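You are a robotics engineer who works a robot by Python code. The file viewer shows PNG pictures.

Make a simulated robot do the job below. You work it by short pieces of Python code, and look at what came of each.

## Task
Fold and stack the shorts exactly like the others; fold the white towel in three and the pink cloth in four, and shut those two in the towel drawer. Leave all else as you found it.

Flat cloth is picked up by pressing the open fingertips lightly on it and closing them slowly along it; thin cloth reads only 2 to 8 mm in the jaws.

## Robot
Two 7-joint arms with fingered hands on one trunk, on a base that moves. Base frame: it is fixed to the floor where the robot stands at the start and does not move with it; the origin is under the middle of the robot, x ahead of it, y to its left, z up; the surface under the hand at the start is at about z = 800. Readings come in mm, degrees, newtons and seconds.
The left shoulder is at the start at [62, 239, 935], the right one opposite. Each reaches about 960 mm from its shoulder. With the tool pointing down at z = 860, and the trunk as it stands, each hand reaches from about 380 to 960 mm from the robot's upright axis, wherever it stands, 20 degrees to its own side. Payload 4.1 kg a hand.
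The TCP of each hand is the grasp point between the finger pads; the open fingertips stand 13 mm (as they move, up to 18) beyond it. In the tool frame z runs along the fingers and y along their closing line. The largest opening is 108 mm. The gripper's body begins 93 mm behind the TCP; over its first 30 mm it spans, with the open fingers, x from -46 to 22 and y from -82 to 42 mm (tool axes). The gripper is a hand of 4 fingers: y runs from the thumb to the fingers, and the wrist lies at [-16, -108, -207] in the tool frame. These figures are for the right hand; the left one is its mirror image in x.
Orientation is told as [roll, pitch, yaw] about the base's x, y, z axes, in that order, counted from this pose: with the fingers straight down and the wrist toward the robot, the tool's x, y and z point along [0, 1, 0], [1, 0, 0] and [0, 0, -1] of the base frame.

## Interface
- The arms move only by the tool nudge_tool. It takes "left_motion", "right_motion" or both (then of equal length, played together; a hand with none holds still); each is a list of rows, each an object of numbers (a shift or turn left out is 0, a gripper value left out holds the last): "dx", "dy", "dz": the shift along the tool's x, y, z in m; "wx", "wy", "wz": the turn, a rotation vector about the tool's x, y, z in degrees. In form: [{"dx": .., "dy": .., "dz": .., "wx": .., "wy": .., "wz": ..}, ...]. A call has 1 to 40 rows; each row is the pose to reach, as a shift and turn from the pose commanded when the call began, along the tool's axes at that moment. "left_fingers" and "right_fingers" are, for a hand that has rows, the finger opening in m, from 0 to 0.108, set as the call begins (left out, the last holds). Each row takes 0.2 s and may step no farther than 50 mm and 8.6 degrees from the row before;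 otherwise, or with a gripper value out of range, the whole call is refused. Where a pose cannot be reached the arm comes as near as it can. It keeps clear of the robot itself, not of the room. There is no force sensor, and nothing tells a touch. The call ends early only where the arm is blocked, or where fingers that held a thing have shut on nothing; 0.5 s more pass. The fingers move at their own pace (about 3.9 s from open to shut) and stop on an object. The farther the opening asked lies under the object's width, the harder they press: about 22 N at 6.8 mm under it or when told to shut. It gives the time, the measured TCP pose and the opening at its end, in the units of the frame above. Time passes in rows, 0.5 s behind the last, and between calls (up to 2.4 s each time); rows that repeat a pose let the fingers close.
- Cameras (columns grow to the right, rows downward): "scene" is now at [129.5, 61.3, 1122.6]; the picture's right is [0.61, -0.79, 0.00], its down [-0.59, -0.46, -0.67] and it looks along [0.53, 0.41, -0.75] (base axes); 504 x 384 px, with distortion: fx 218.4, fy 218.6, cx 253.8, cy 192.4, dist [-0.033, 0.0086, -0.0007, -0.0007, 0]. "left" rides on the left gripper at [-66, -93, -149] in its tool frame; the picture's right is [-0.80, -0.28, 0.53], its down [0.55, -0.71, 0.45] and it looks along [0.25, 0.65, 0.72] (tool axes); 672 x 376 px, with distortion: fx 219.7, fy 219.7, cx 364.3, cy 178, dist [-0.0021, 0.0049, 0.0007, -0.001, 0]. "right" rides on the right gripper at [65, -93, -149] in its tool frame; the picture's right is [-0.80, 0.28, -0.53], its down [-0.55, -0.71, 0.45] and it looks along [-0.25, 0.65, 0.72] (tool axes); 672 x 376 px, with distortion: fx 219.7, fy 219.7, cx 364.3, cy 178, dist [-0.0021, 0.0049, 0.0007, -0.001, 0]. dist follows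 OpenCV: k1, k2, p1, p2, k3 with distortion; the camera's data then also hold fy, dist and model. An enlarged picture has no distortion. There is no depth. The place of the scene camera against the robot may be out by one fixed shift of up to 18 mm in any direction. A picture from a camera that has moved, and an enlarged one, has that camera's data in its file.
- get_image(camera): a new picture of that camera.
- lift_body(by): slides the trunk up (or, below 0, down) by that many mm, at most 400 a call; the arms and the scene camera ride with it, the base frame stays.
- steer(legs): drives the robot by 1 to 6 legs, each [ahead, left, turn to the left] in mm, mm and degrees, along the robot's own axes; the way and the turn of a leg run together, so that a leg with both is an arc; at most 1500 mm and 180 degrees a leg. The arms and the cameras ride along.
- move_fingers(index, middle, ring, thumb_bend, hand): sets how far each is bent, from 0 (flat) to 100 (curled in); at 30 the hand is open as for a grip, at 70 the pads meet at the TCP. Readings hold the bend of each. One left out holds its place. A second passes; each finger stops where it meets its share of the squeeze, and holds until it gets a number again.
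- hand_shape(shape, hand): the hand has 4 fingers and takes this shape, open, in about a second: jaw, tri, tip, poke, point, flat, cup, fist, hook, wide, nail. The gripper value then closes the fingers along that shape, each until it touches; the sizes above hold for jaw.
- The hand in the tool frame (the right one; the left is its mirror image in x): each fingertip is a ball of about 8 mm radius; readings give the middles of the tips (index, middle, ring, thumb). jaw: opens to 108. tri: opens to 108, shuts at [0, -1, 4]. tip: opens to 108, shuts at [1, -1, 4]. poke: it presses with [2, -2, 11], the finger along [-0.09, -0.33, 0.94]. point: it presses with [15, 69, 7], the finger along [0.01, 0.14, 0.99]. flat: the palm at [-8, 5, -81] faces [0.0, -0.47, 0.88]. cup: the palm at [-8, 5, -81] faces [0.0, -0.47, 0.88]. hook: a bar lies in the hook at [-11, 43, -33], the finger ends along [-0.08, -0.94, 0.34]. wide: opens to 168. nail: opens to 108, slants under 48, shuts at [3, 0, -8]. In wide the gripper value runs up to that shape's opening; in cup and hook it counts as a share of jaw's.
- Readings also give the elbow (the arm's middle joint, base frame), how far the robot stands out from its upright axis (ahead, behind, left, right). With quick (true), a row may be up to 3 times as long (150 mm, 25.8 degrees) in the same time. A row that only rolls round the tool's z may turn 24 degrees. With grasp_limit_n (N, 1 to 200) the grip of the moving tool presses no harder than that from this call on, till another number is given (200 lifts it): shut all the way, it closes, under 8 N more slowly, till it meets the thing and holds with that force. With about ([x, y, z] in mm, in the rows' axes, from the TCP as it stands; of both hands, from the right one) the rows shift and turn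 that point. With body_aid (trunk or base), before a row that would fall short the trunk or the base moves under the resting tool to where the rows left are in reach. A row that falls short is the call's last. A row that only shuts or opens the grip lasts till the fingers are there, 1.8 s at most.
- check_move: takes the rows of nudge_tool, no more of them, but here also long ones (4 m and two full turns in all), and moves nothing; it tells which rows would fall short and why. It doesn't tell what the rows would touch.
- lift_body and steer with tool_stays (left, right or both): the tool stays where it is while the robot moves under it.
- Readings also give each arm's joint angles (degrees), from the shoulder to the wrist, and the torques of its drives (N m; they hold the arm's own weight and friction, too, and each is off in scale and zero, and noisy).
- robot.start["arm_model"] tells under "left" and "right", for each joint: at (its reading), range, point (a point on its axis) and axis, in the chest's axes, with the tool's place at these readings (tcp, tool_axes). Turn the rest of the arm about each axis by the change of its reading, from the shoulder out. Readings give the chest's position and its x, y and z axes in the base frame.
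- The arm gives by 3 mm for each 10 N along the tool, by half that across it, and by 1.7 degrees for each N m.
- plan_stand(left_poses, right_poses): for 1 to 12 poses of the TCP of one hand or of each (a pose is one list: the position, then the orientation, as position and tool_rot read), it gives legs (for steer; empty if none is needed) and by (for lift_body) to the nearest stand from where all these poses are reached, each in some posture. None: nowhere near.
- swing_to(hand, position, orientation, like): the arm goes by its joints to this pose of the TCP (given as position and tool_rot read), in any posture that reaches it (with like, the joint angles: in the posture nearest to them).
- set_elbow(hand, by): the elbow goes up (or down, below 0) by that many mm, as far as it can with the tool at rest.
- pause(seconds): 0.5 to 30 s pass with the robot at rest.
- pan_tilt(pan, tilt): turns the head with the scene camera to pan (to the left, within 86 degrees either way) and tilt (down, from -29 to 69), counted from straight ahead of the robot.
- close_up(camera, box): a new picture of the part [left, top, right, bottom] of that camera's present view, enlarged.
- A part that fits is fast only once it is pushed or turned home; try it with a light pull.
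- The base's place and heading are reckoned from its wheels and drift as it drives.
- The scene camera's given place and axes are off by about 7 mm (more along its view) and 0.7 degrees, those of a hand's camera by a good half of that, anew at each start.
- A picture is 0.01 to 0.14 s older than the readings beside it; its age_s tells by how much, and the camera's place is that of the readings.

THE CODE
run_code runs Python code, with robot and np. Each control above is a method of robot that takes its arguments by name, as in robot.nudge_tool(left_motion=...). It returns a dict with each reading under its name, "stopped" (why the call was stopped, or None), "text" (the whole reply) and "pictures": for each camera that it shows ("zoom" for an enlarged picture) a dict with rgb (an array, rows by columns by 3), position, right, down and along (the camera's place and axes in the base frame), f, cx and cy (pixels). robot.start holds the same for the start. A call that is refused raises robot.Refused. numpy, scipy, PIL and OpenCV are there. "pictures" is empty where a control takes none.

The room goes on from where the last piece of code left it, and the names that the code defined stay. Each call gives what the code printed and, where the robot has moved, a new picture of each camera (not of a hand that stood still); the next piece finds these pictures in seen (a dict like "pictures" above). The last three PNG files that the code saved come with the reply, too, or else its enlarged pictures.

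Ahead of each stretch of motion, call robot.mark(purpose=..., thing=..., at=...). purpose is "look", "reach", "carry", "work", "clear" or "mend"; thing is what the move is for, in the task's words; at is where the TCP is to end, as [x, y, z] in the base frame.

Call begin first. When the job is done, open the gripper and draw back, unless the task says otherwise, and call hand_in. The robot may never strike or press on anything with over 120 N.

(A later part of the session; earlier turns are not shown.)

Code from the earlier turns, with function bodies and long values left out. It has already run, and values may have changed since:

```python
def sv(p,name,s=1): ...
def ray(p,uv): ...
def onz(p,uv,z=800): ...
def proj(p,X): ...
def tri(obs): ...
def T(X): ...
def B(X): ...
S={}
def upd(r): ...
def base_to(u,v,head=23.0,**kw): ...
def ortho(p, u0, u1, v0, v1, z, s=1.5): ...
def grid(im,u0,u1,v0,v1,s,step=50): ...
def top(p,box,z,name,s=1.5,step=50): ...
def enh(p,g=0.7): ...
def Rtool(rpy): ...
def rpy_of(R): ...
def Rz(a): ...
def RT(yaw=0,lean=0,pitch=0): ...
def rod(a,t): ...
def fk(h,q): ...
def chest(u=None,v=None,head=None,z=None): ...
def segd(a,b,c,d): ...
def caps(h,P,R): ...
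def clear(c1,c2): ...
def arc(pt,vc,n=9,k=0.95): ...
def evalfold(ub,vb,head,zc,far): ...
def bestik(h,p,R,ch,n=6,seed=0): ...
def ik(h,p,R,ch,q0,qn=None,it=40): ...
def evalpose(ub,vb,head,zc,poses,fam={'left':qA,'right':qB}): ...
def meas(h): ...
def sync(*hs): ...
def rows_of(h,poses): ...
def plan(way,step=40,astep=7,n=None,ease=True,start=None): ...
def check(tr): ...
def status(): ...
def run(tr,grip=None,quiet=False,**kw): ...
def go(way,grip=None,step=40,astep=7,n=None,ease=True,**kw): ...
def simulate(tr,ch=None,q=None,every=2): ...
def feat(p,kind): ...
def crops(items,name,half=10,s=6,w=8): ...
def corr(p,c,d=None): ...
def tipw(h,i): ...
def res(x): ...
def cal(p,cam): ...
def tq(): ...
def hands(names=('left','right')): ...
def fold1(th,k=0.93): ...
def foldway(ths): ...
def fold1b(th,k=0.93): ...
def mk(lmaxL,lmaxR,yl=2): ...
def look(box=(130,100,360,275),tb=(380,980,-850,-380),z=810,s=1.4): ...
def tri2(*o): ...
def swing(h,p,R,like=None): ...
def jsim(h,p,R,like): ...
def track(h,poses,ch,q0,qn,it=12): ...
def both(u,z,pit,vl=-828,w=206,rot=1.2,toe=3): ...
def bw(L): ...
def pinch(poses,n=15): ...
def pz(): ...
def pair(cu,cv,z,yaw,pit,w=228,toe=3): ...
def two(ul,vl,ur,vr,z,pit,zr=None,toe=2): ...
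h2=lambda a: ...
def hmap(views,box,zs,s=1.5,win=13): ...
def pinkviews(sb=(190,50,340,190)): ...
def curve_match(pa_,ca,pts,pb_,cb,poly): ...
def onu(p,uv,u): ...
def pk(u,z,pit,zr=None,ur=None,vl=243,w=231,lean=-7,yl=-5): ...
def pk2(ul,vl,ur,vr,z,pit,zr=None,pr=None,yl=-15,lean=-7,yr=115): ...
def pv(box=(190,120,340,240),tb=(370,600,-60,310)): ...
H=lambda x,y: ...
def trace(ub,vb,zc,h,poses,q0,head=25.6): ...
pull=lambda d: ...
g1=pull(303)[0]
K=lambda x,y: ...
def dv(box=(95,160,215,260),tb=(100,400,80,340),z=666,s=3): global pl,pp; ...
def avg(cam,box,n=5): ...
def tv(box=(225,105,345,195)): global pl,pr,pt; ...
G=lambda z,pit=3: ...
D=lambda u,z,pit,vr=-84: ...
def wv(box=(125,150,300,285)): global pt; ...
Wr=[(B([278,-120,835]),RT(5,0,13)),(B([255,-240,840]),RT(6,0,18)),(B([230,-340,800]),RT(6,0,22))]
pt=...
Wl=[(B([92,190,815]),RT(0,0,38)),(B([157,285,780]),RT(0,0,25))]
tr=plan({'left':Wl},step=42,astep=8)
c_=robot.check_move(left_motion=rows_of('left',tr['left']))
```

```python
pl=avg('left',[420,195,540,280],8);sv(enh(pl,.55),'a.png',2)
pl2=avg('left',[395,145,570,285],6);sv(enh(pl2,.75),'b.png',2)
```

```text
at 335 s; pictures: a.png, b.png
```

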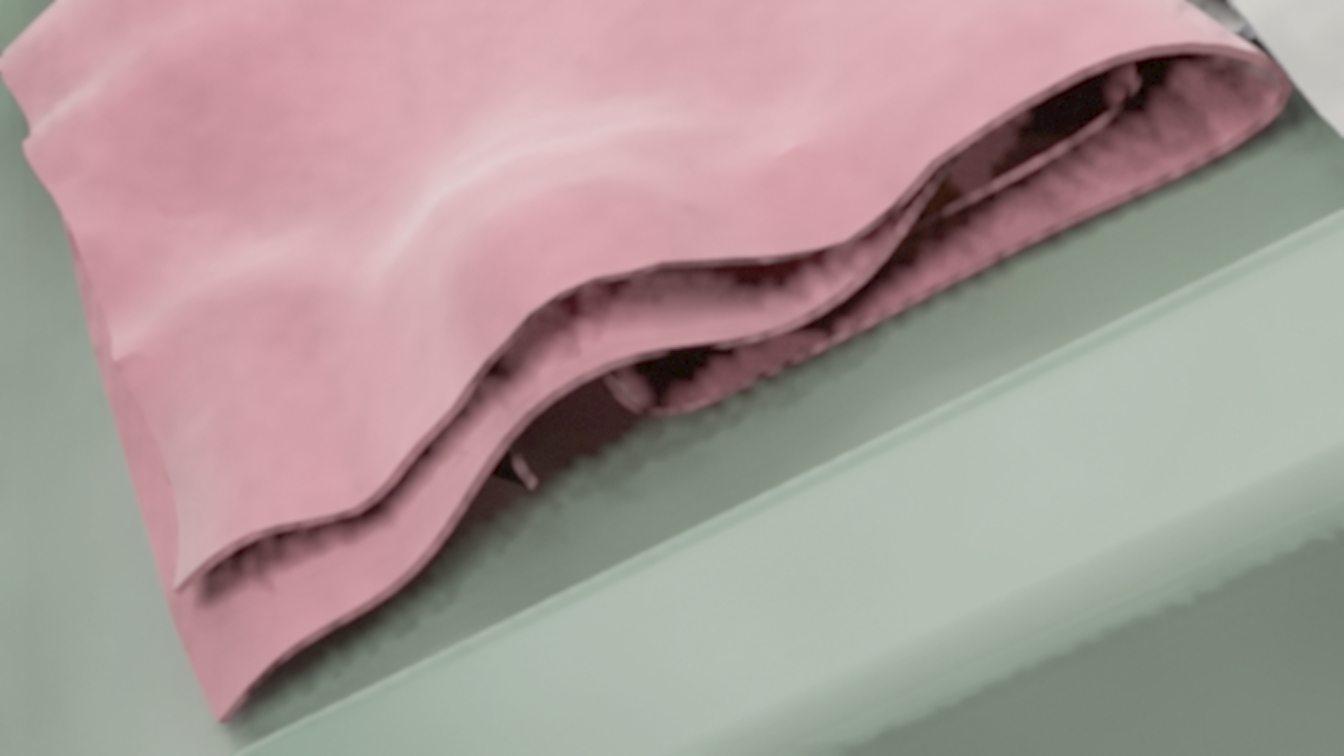

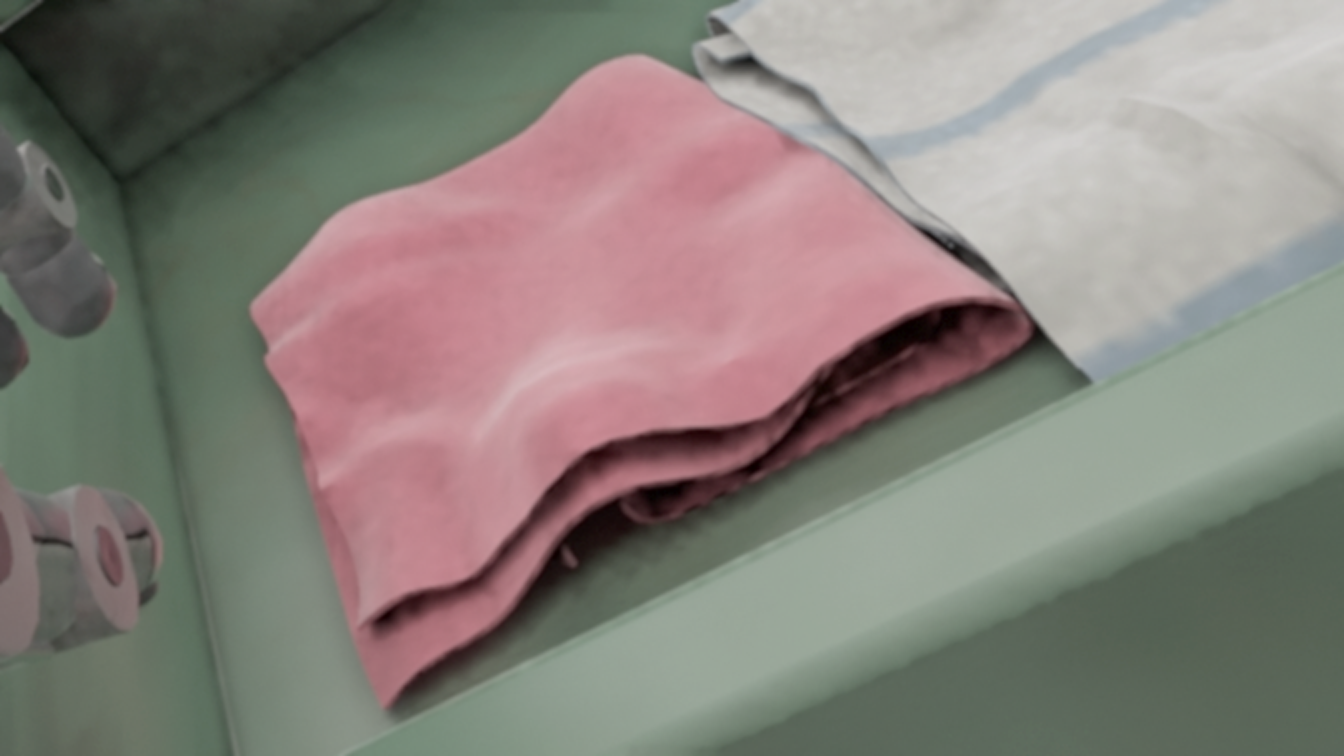

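```python
cl=cal(pl,'left')
print('roll, tip',T(onz(cl,[H(660,412),H(533,487),H(222,718),H(178,586)],661)).round().tolist())
Rm=RT(8,0,1)
Wl=[(B([203,276,745]),RT(5,0,9)),(B([221,272,705]),Rm),(B([221,272,688]),Rm)]
tr=plan({'left':Wl},step=28,astep=7);c_=robot.check_move(left_motion=rows_of('left',tr['left']));print(c_['text'][:200])
if 'every row' in c_['text']:
    robot.mark(purpose='mend',thing='pink cloth',at=[float(a) for a in B([221,272,672])])
    run(tr,{'left':38})
    def mv(box=(110,175,200,255)):
        global pt,pl
        pt=avg('scene',box,3);sv(enh(pt,.7),'a.png',2)
        pl=avg('left',[270,120,560,376],3);sv(enh(pl,.7),'b.png',1.8)
    mv();print(S['left_fingertips'])
```

```text
roll, tip [[187.0, 220.0, 661.0], [186.0, 237.0, 661.0], [176.0, 285.0, 661.0], [197.0, 285.0, 661.0]]
every row is in reach
left fingertips at the last pose, as now bent (base frame): [[104.0, 345.0, 684.0], [93.0, 361.0, 684.0], [84.0, 376.0, 687.0], [64.0, 330.0, 684.0]]
left T [221.1 272.9 687.5] err [ 0.1  0.9 -0.5] ang 0.2 grip 36.2 q [  1.  74. -54. 119.  -4. -47.  90.] elb [-126.  463. 1049.]
right T [ 230.4 -338.8  800.3] err [0.4 1.2 0.3] ang 0.4 grip 58.9 q [  49.   65. -113.  136.  -32.  -81.  117.] elb [  75. -681. 1083.]
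[[-9.0, 27.4, 4.3], [9.6, 27.0, 5.3], [27.6, 27.1, 1.2], [1.7, -26.6, 3.5]]
at 337 s; pictures: scene, left, a.png, b.png
```

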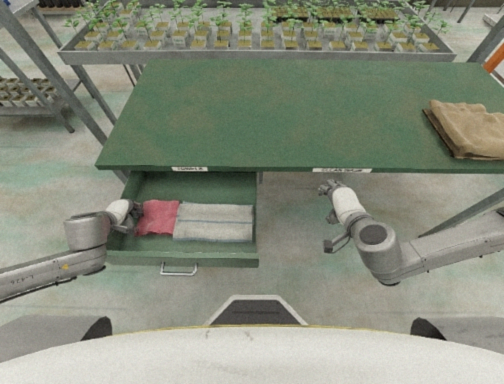

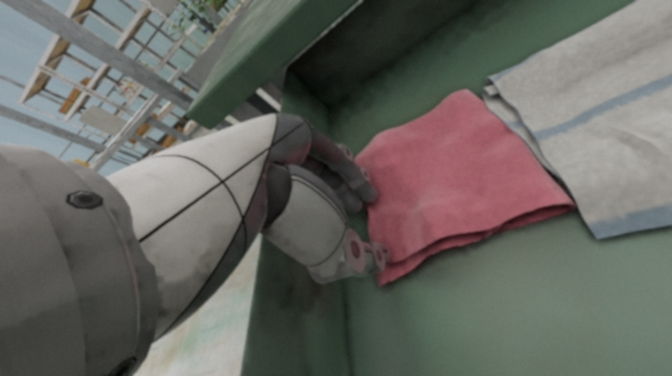

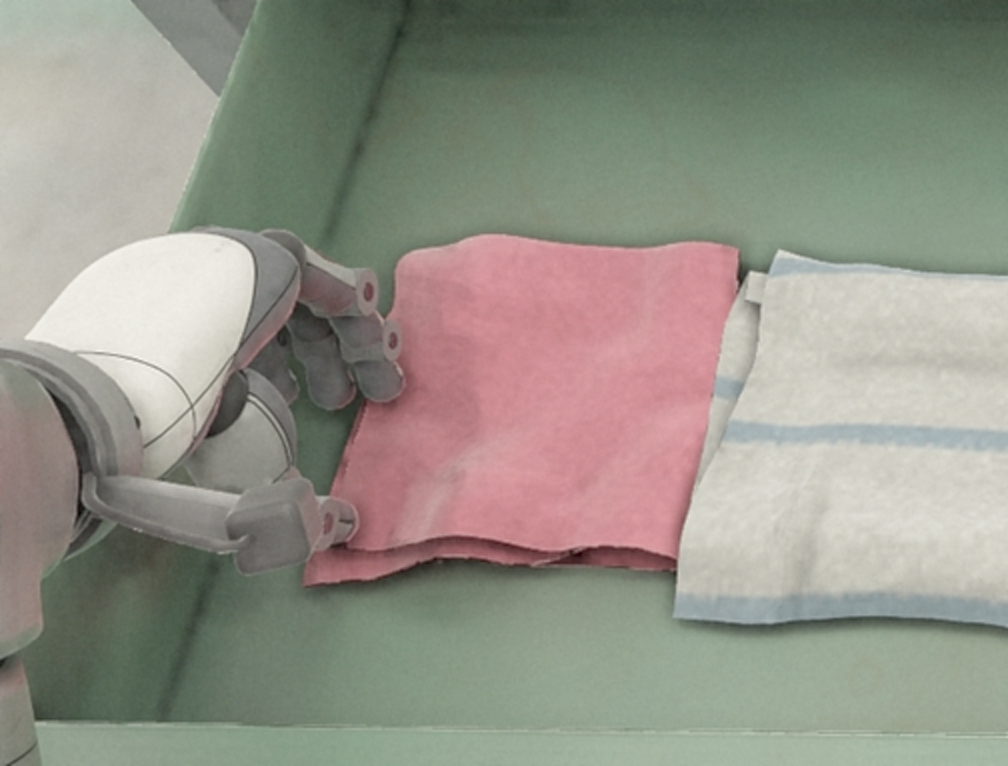

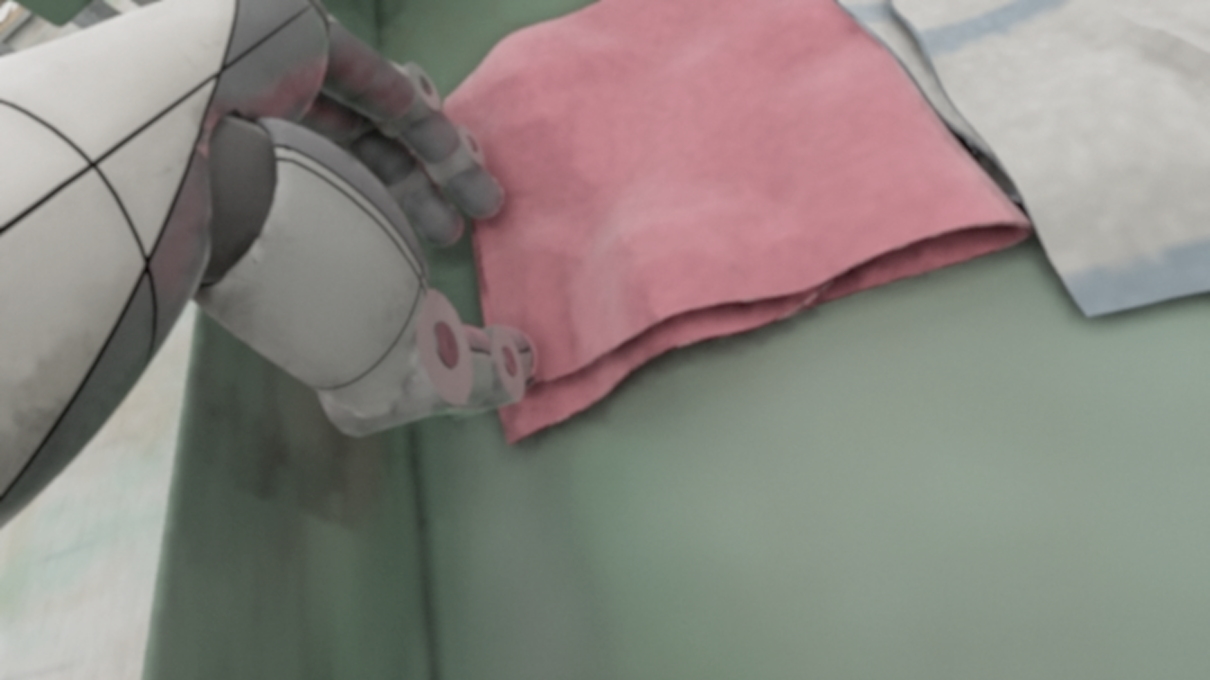

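```python
gp=B([223,268,671.5])
run({'left':[(B([223,269,679]),Rm),(B([223,268,673]),Rm),(gp,Rm)]},{'left':40},quiet=True)
pinch({'left':(gp,Rm)},9)
go({'left':[(B([223,266,695]),Rm),(B([226,250,740]),RT(8,0,1))]},step=18)
mv();print(S['left_fingertips'])
```

```text
left T [224.6 267.9 678.4] err [ 1.6 -0.1  6.9] ang 0.4 grip 2.9 q [  2.  72. -55. 117.  -5. -47.  90.] elb [-124.  458. 1037.]
right T [ 229.7 -339.8  800.2] err [-0.3  0.2  0.2] ang 0.4 grip 58.9 q [  49.   65. -113.  136.  -32.  -81.  117.] elb [  75. -682. 1083.]
left T [226.6 250.3 740.2] err [0.6 0.3 0.2] ang 0.1 grip 2.3 q [  5.  77. -54. 128.   1. -54.  89.] elb [-112.  470. 1075.]
right T [ 230.2 -339.1  800.1] err [0.2 0.9 0.1] ang 0.4 grip 58.9 q [  49.   65. -113.  136.  -32.  -81.  117.] elb [  75. -682. 1084.]
[[-7.8, 10.0, 2.7], [9.2, 2.1, 4.1], [28.4, 0.4, 0.0], [-2.3, -6.5, 1.7]]
at 344 s; pictures: scene, left, a.png, b.png
```

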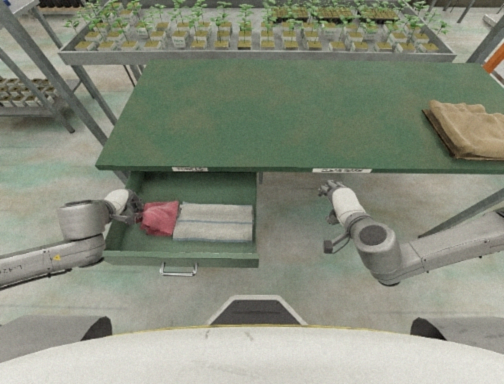

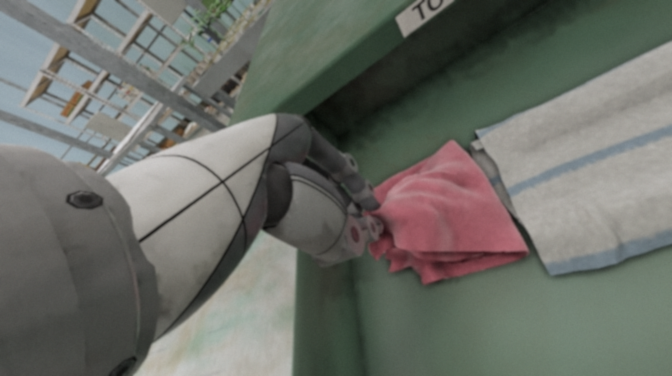

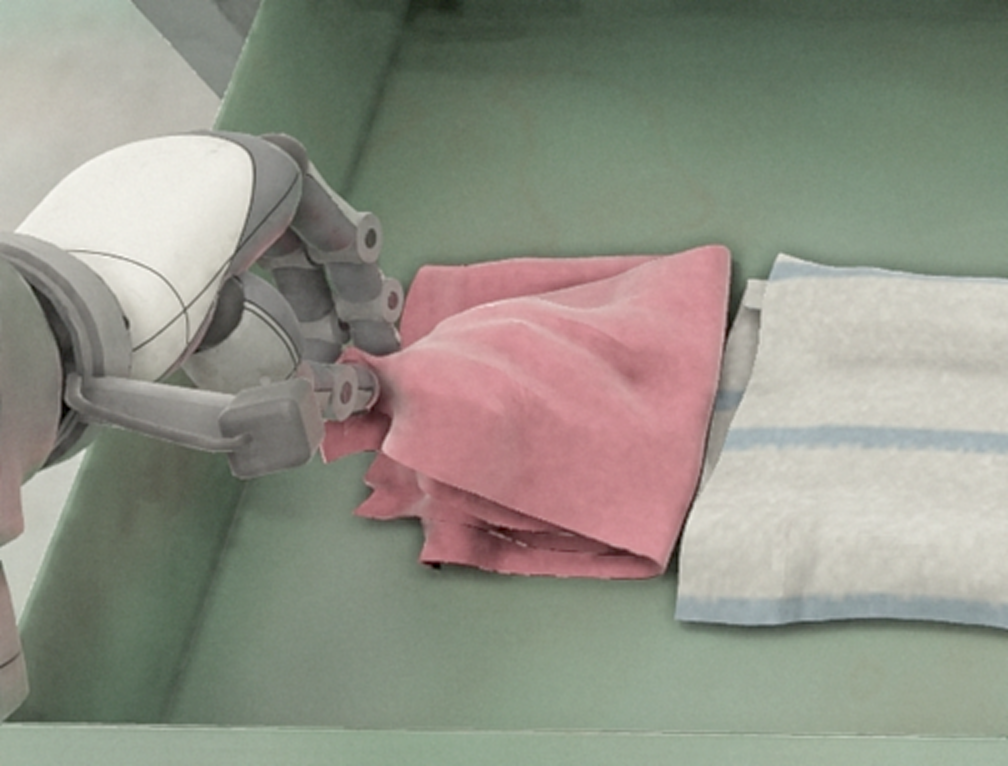

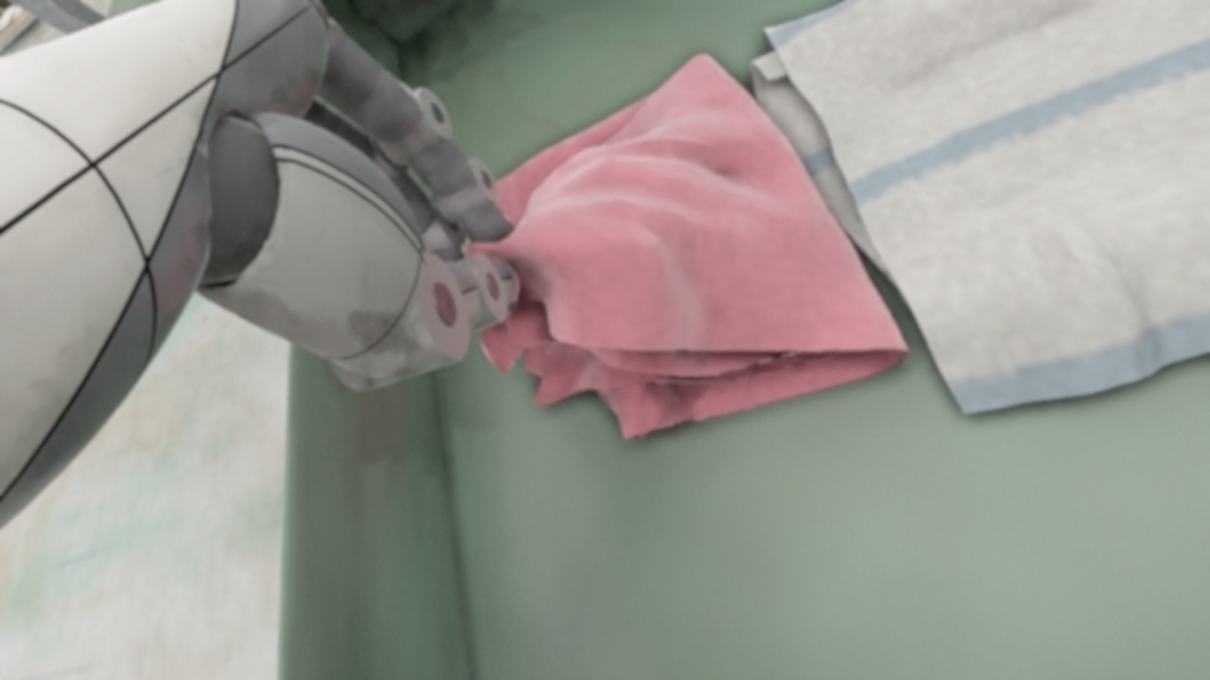

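```python
pt=avg('scene',[126,196,186,242],6);sv(enh(pt,.6),'a.png',2.4)
pl=avg('left',[355,200,475,300],6);sv(enh(pl,.6),'b.png',2)
top(cal(pt,'scene'),(160,330,140,310),665,'c.png',5,10)
```

```text
at 344 s; pictures: a.png, b.png, c.png
```

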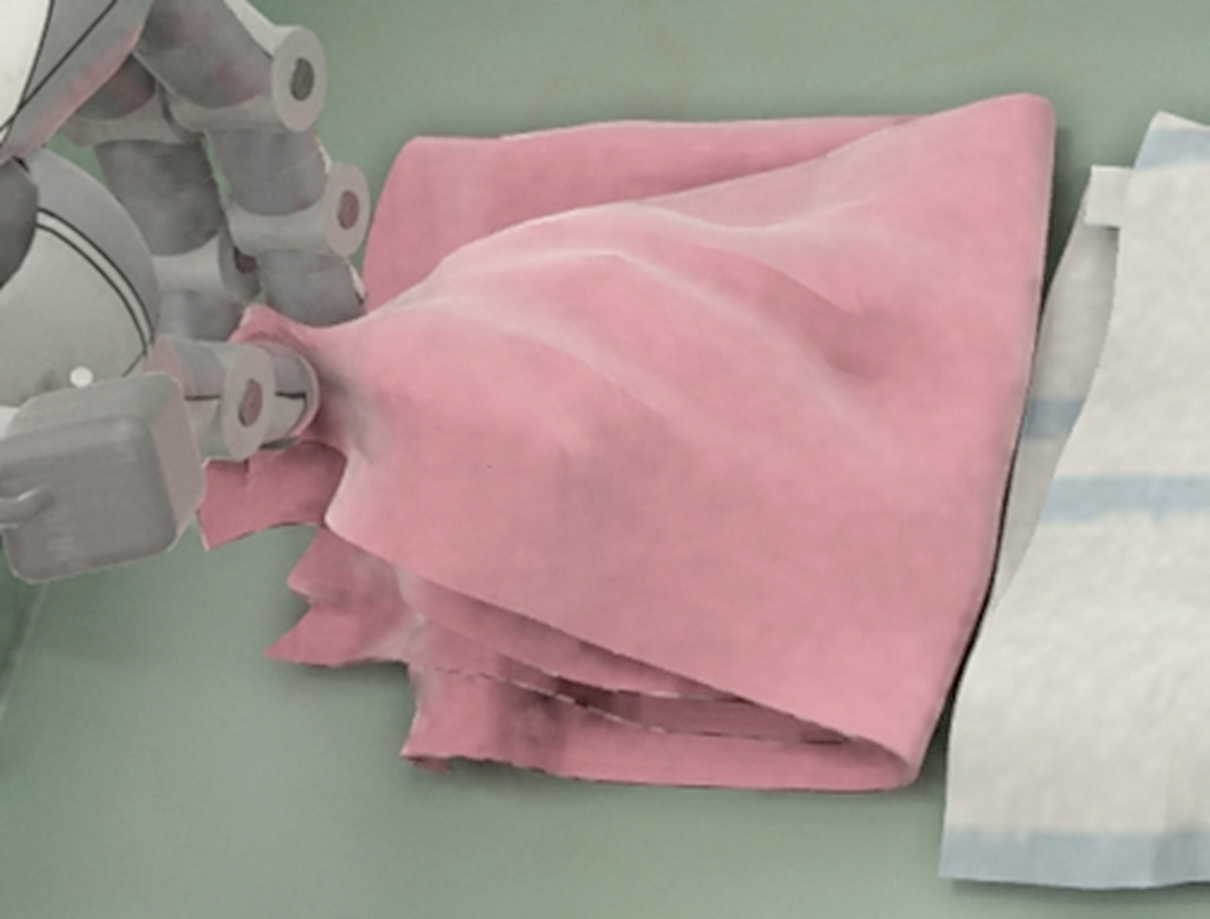

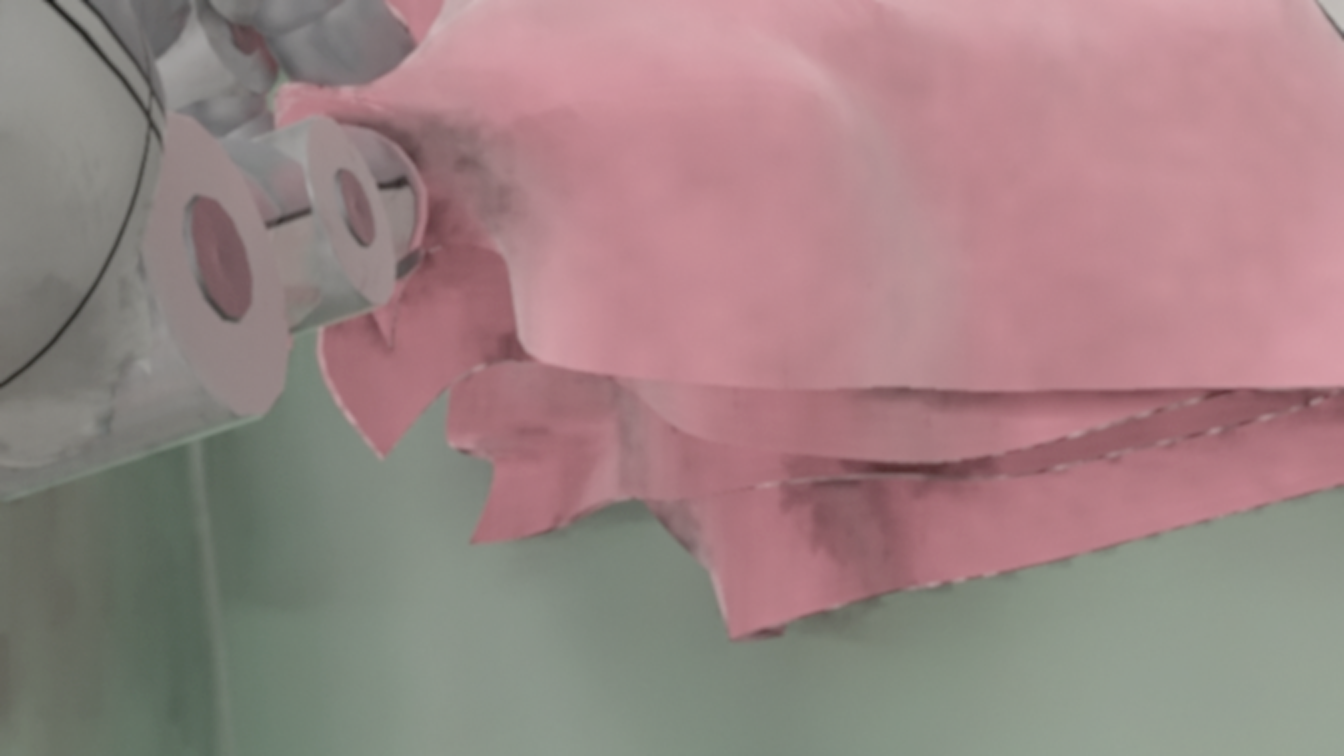

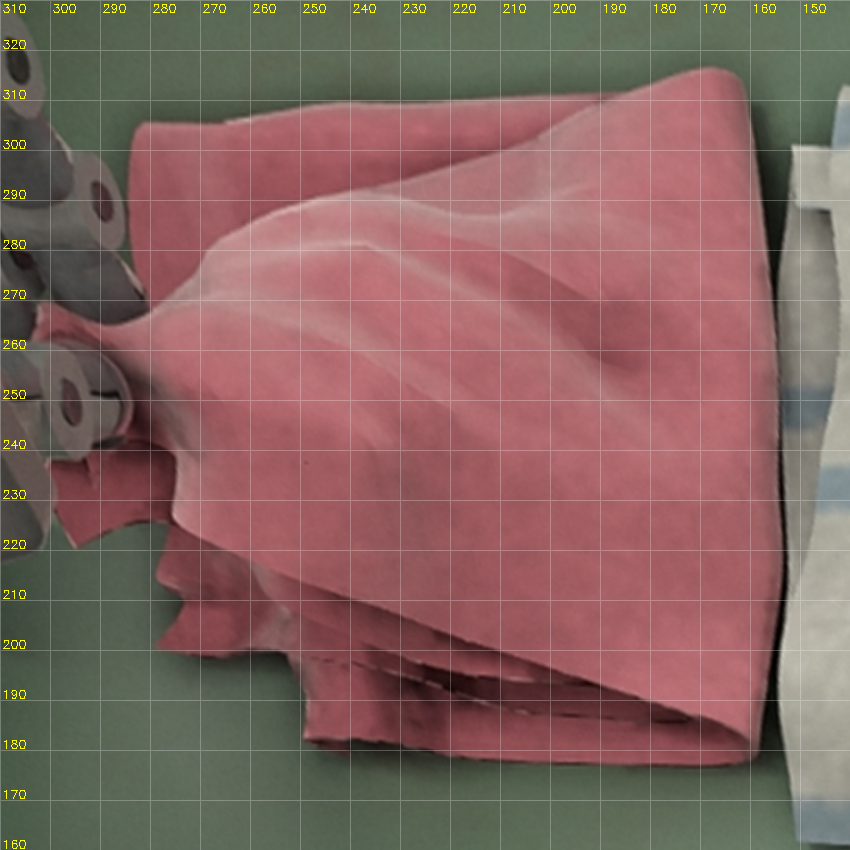

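```python
robot.mark(purpose='mend',thing='pink cloth',at=[float(a) for a in B([224,271,681])])
go({'left':[(B([225,265,708]),Rm),(B([224,270,682]),Rm)]},step=18,quiet=True)
run({'left':[(B([224,270,681]),Rm)]*7+[(B([224,270,686]),Rm),(B([224,268,700]),Rm),(B([226,262,722]),Rm),(B([228,256,735]),Rm)]},{'left':46})
mv((118,188,198,250));top(cal(pt,'scene'),(150,340,130,320),668,'c.png',4.5,10)
```

```text
left T [228.4 257.1 734.7] err [ 0.4  1.1 -0.3] ang 0.1 grip 45.5 q [  4.  77. -54. 126.   1. -53.  89.] elb [-113.  469. 1074.]
right T [ 230.2 -339.2  800.1] err [0.2 0.8 0.1] ang 0.4 grip 58.9 q [  49.   65. -113.  136.  -32.  -81.  117.] elb [  75. -682. 1083.]
at 349 s; pictures: scene, left, a.png, b.png, c.png
```

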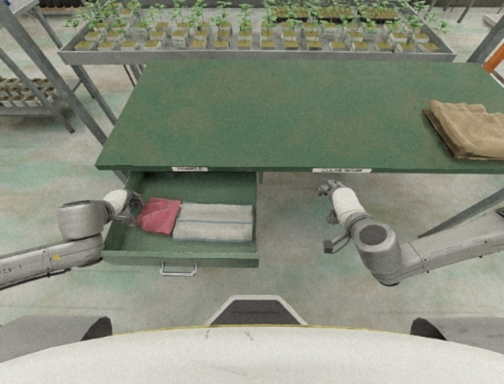

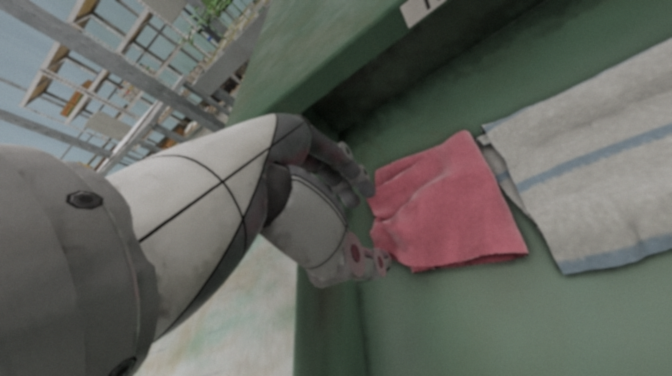

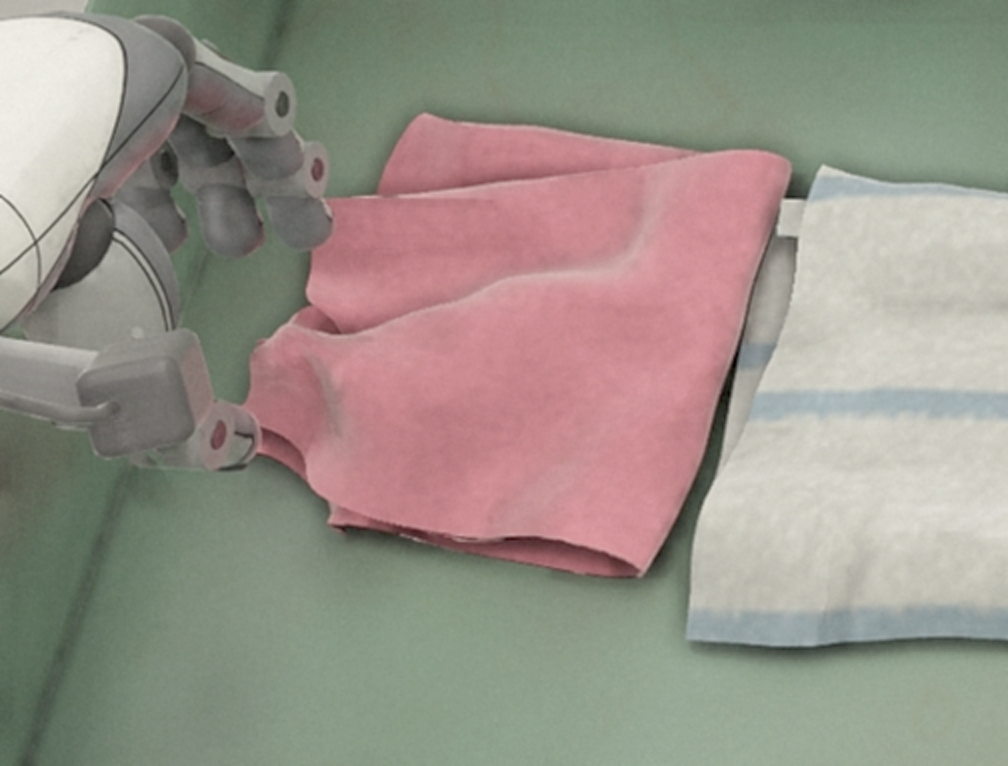

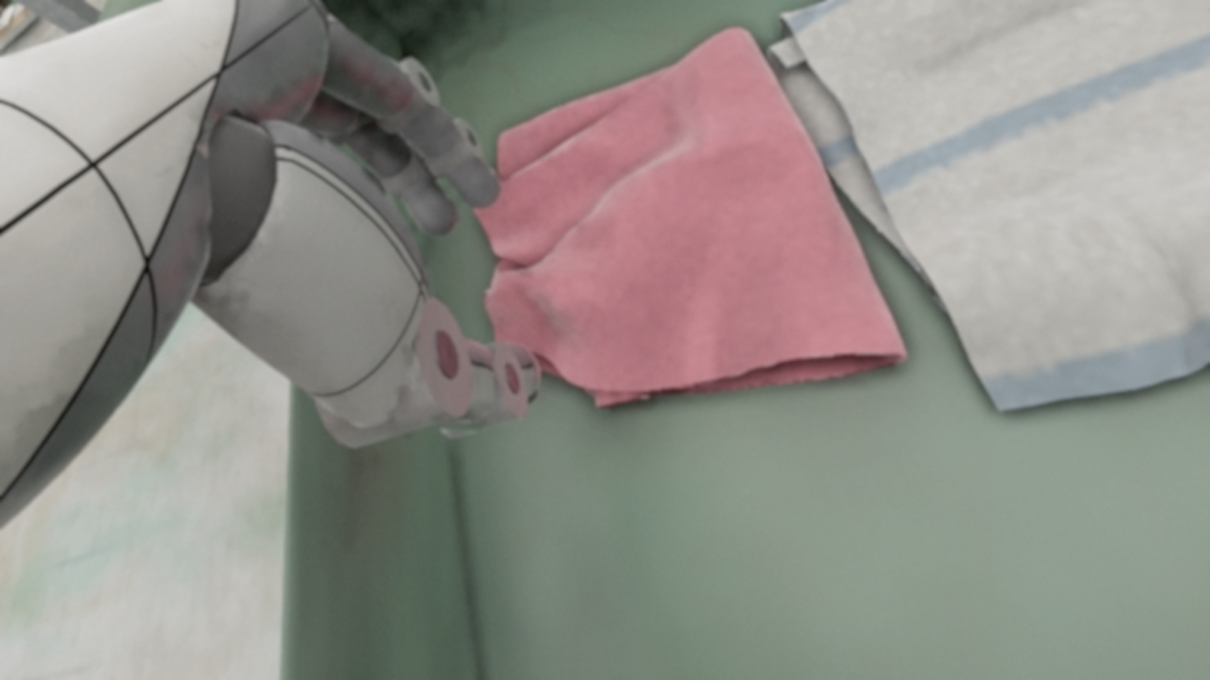

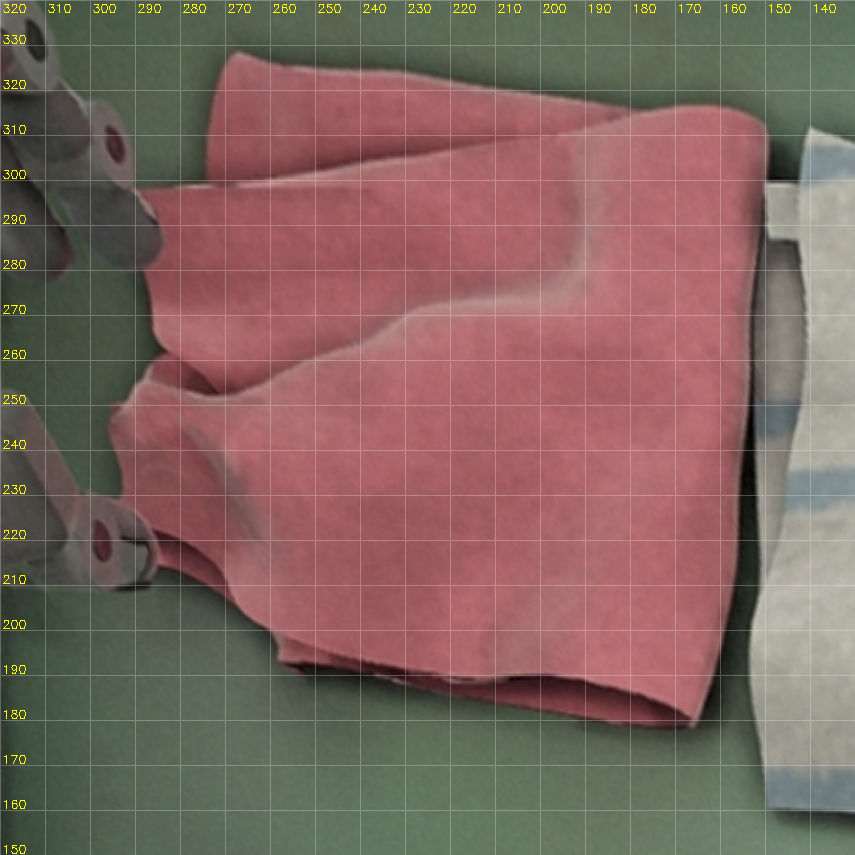

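```python
Rs=RT(0,0,1.5)
robot.mark(purpose='mend',thing='pink cloth',at=[float(a) for a in B([273,262,677])])
go({'left':[(B([250,262,712]),RT(2,0,1.5)),(B([255,262,690]),Rs),(B([255,262,677]),Rs)]},{'left':37},step=16,quiet=True)
print(T(meas('left')[0]),S['left_grip_width'])
run({'left':[(B([u,262,677]),Rs) for u in(257,260,263,266,269,271,273)]},{'left':74})
mv((118,183,198,245));top(cal(pt,'scene'),(150,360,130,320),668,'c.png',4.2,10);print(S['left_fingertips'])
```

```text
[255.4 262.  680.2] 38.6
left T [274.  262.  678.4] err [1.  0.  1.4] ang 0.3 grip 37.7 q [ 10.  70. -58. 112.   2. -40.  80.] elb [ -88.  453. 1036.]
right T [ 230.1 -339.3  800.2] err [0.1 0.7 0.2] ang 0.4 grip 58.9 q [  49.   65. -113.  136.  -32.  -81.  117.] elb [  75. -682. 1083.]
[[-7.6, 23.2, 3.6], [9.8, 29.1, 4.0], [28.1, 29.3, 0.3], [-0.2, -16.7, 0.5]]
at 353 s; pictures: scene, left, a.png, b.png, c.png
```

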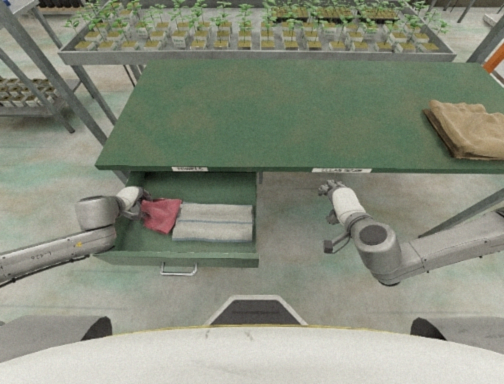

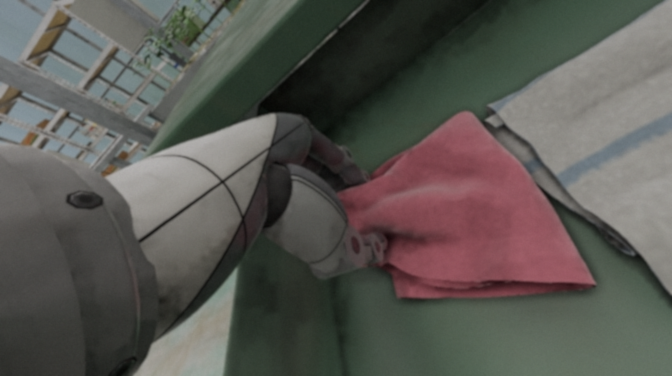

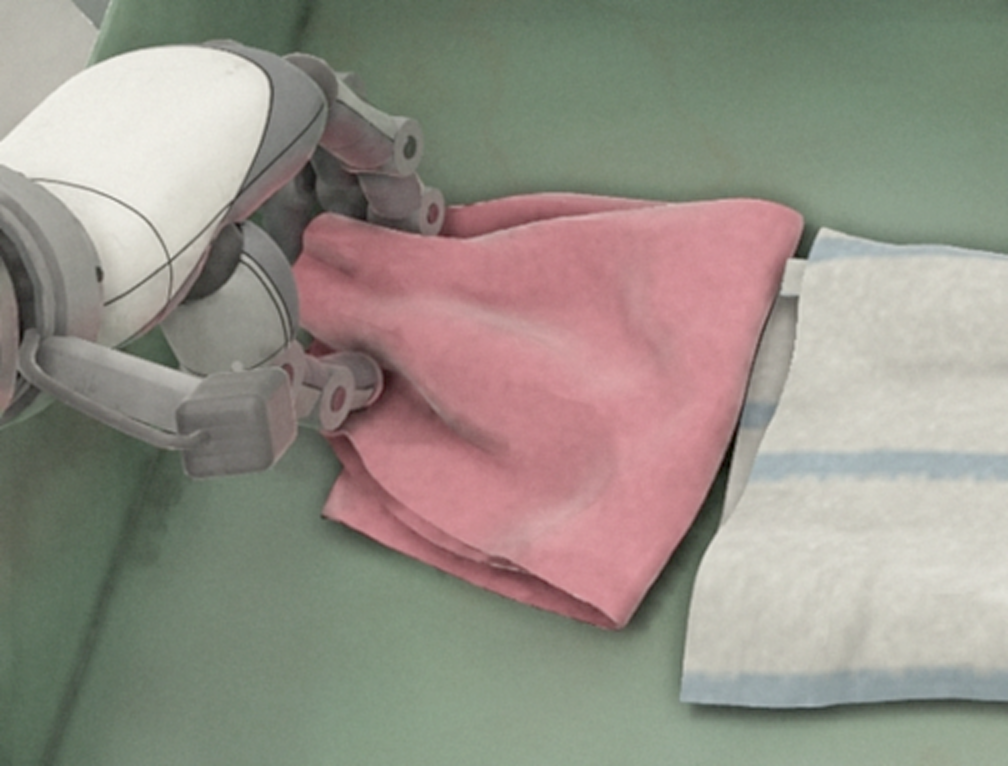

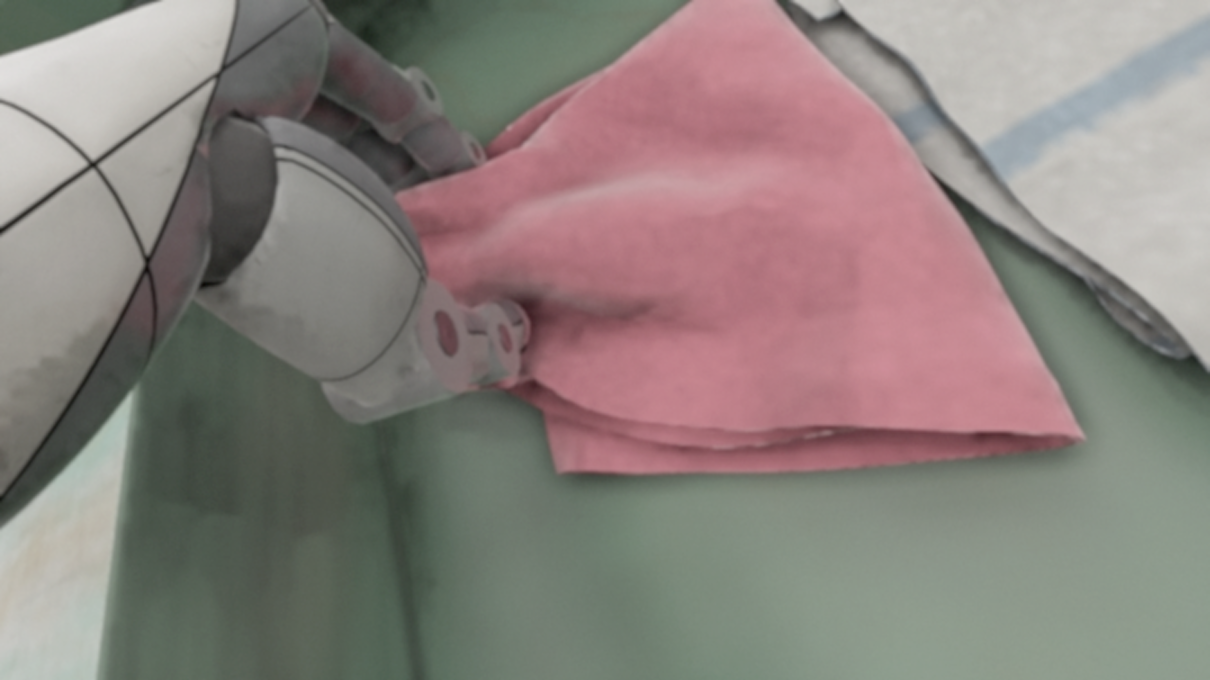

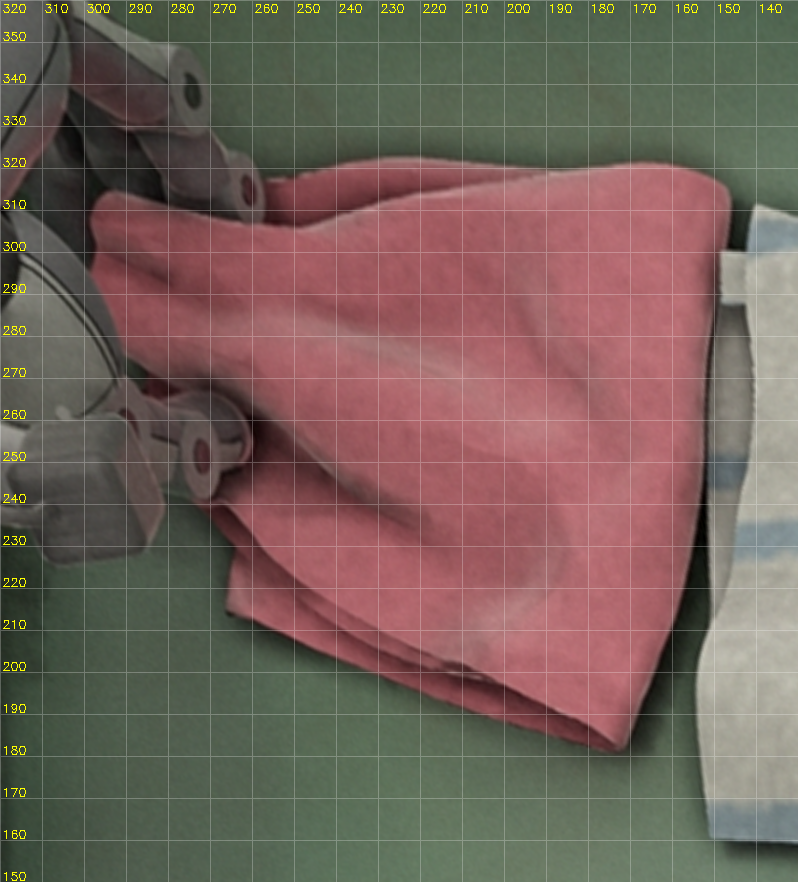

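```python
r=robot.get_image(camera='left');print({k:v for k,v in r.items() if k.startswith('left_') or k=='time_s'})
mv((118,183,198,245));top(cal(pt,'scene'),(150,360,130,320),668,'c.png',4.2,10)
```

```text
{}
at 353 s; pictures: a.png, b.png, c.png
```

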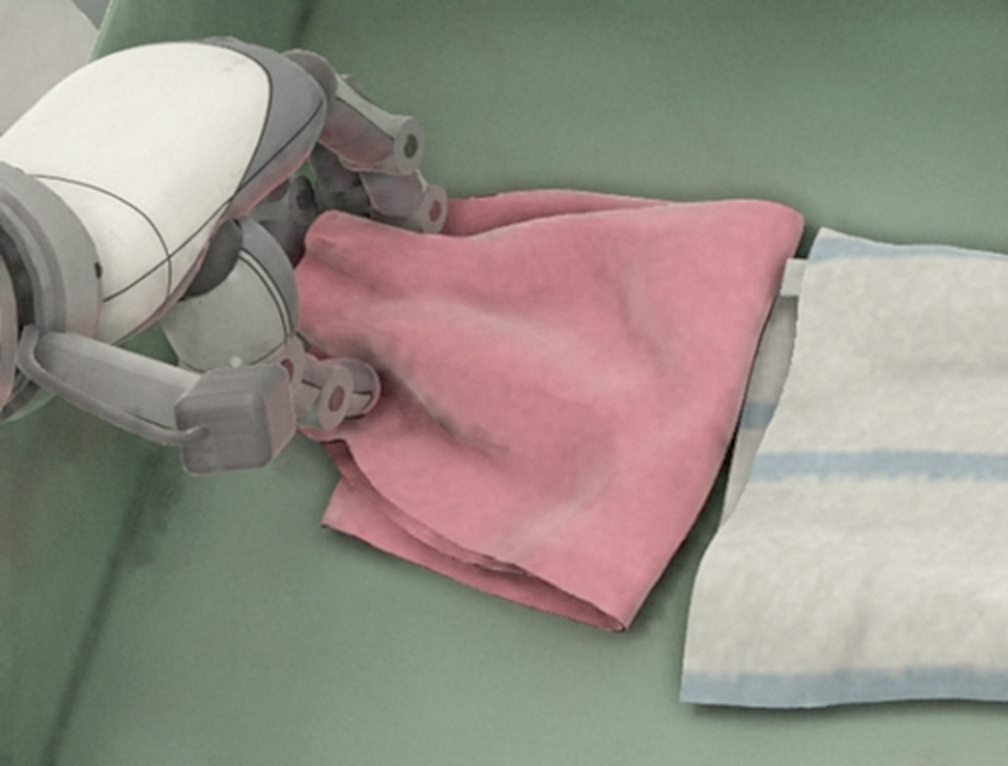

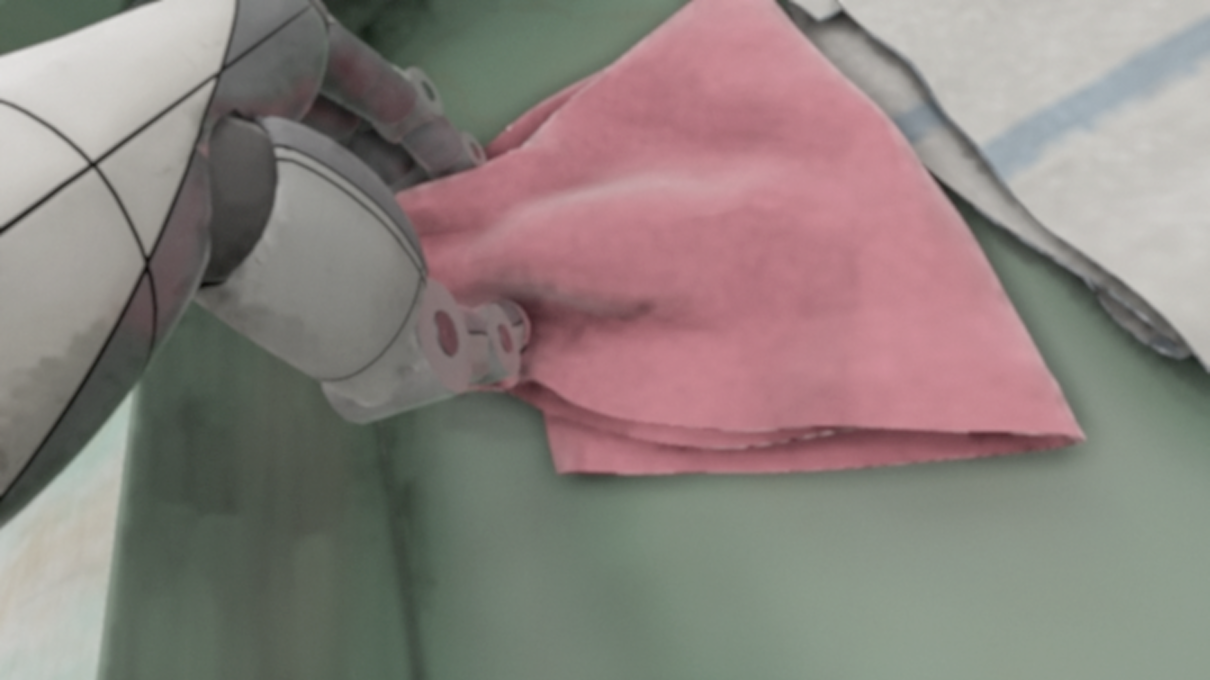

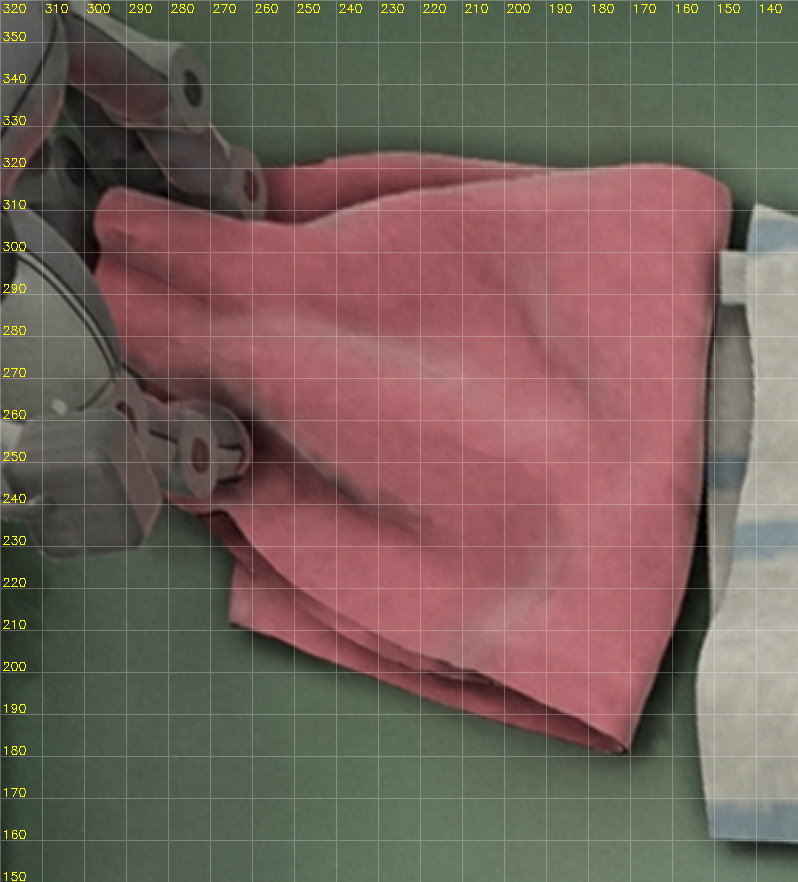

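```python
run({'left':[(B([273,262,677.5]),Rs)]*7},{'left':80})
mv((118,183,198,245));top(cal(pt,'scene'),(150,360,130,320),668,'c.png',4.2,10);print(S['left_fingertips'])
```

```text
left T [273.5 261.9 680. ] err [ 0.5 -0.1  2.5] ang 0.4 grip 53.4 q [ 10.  71. -58. 112.   3. -40.  80.] elb [ -86.  454. 1039.]
right T [ 230.1 -339.5  800.1] err [0.1 0.5 0.1] ang 0.4 grip 58.9 q [  49.   65. -113.  136.  -32.  -81.  117.] elb [  75. -682. 1083.]
[[-7.6, 34.2, 4.6], [10.4, 33.8, 4.1], [27.9, 29.1, -0.4], [3.7, -35.7, 3.7]]
at 355 s; pictures: scene, left, a.png, b.png, c.png
```

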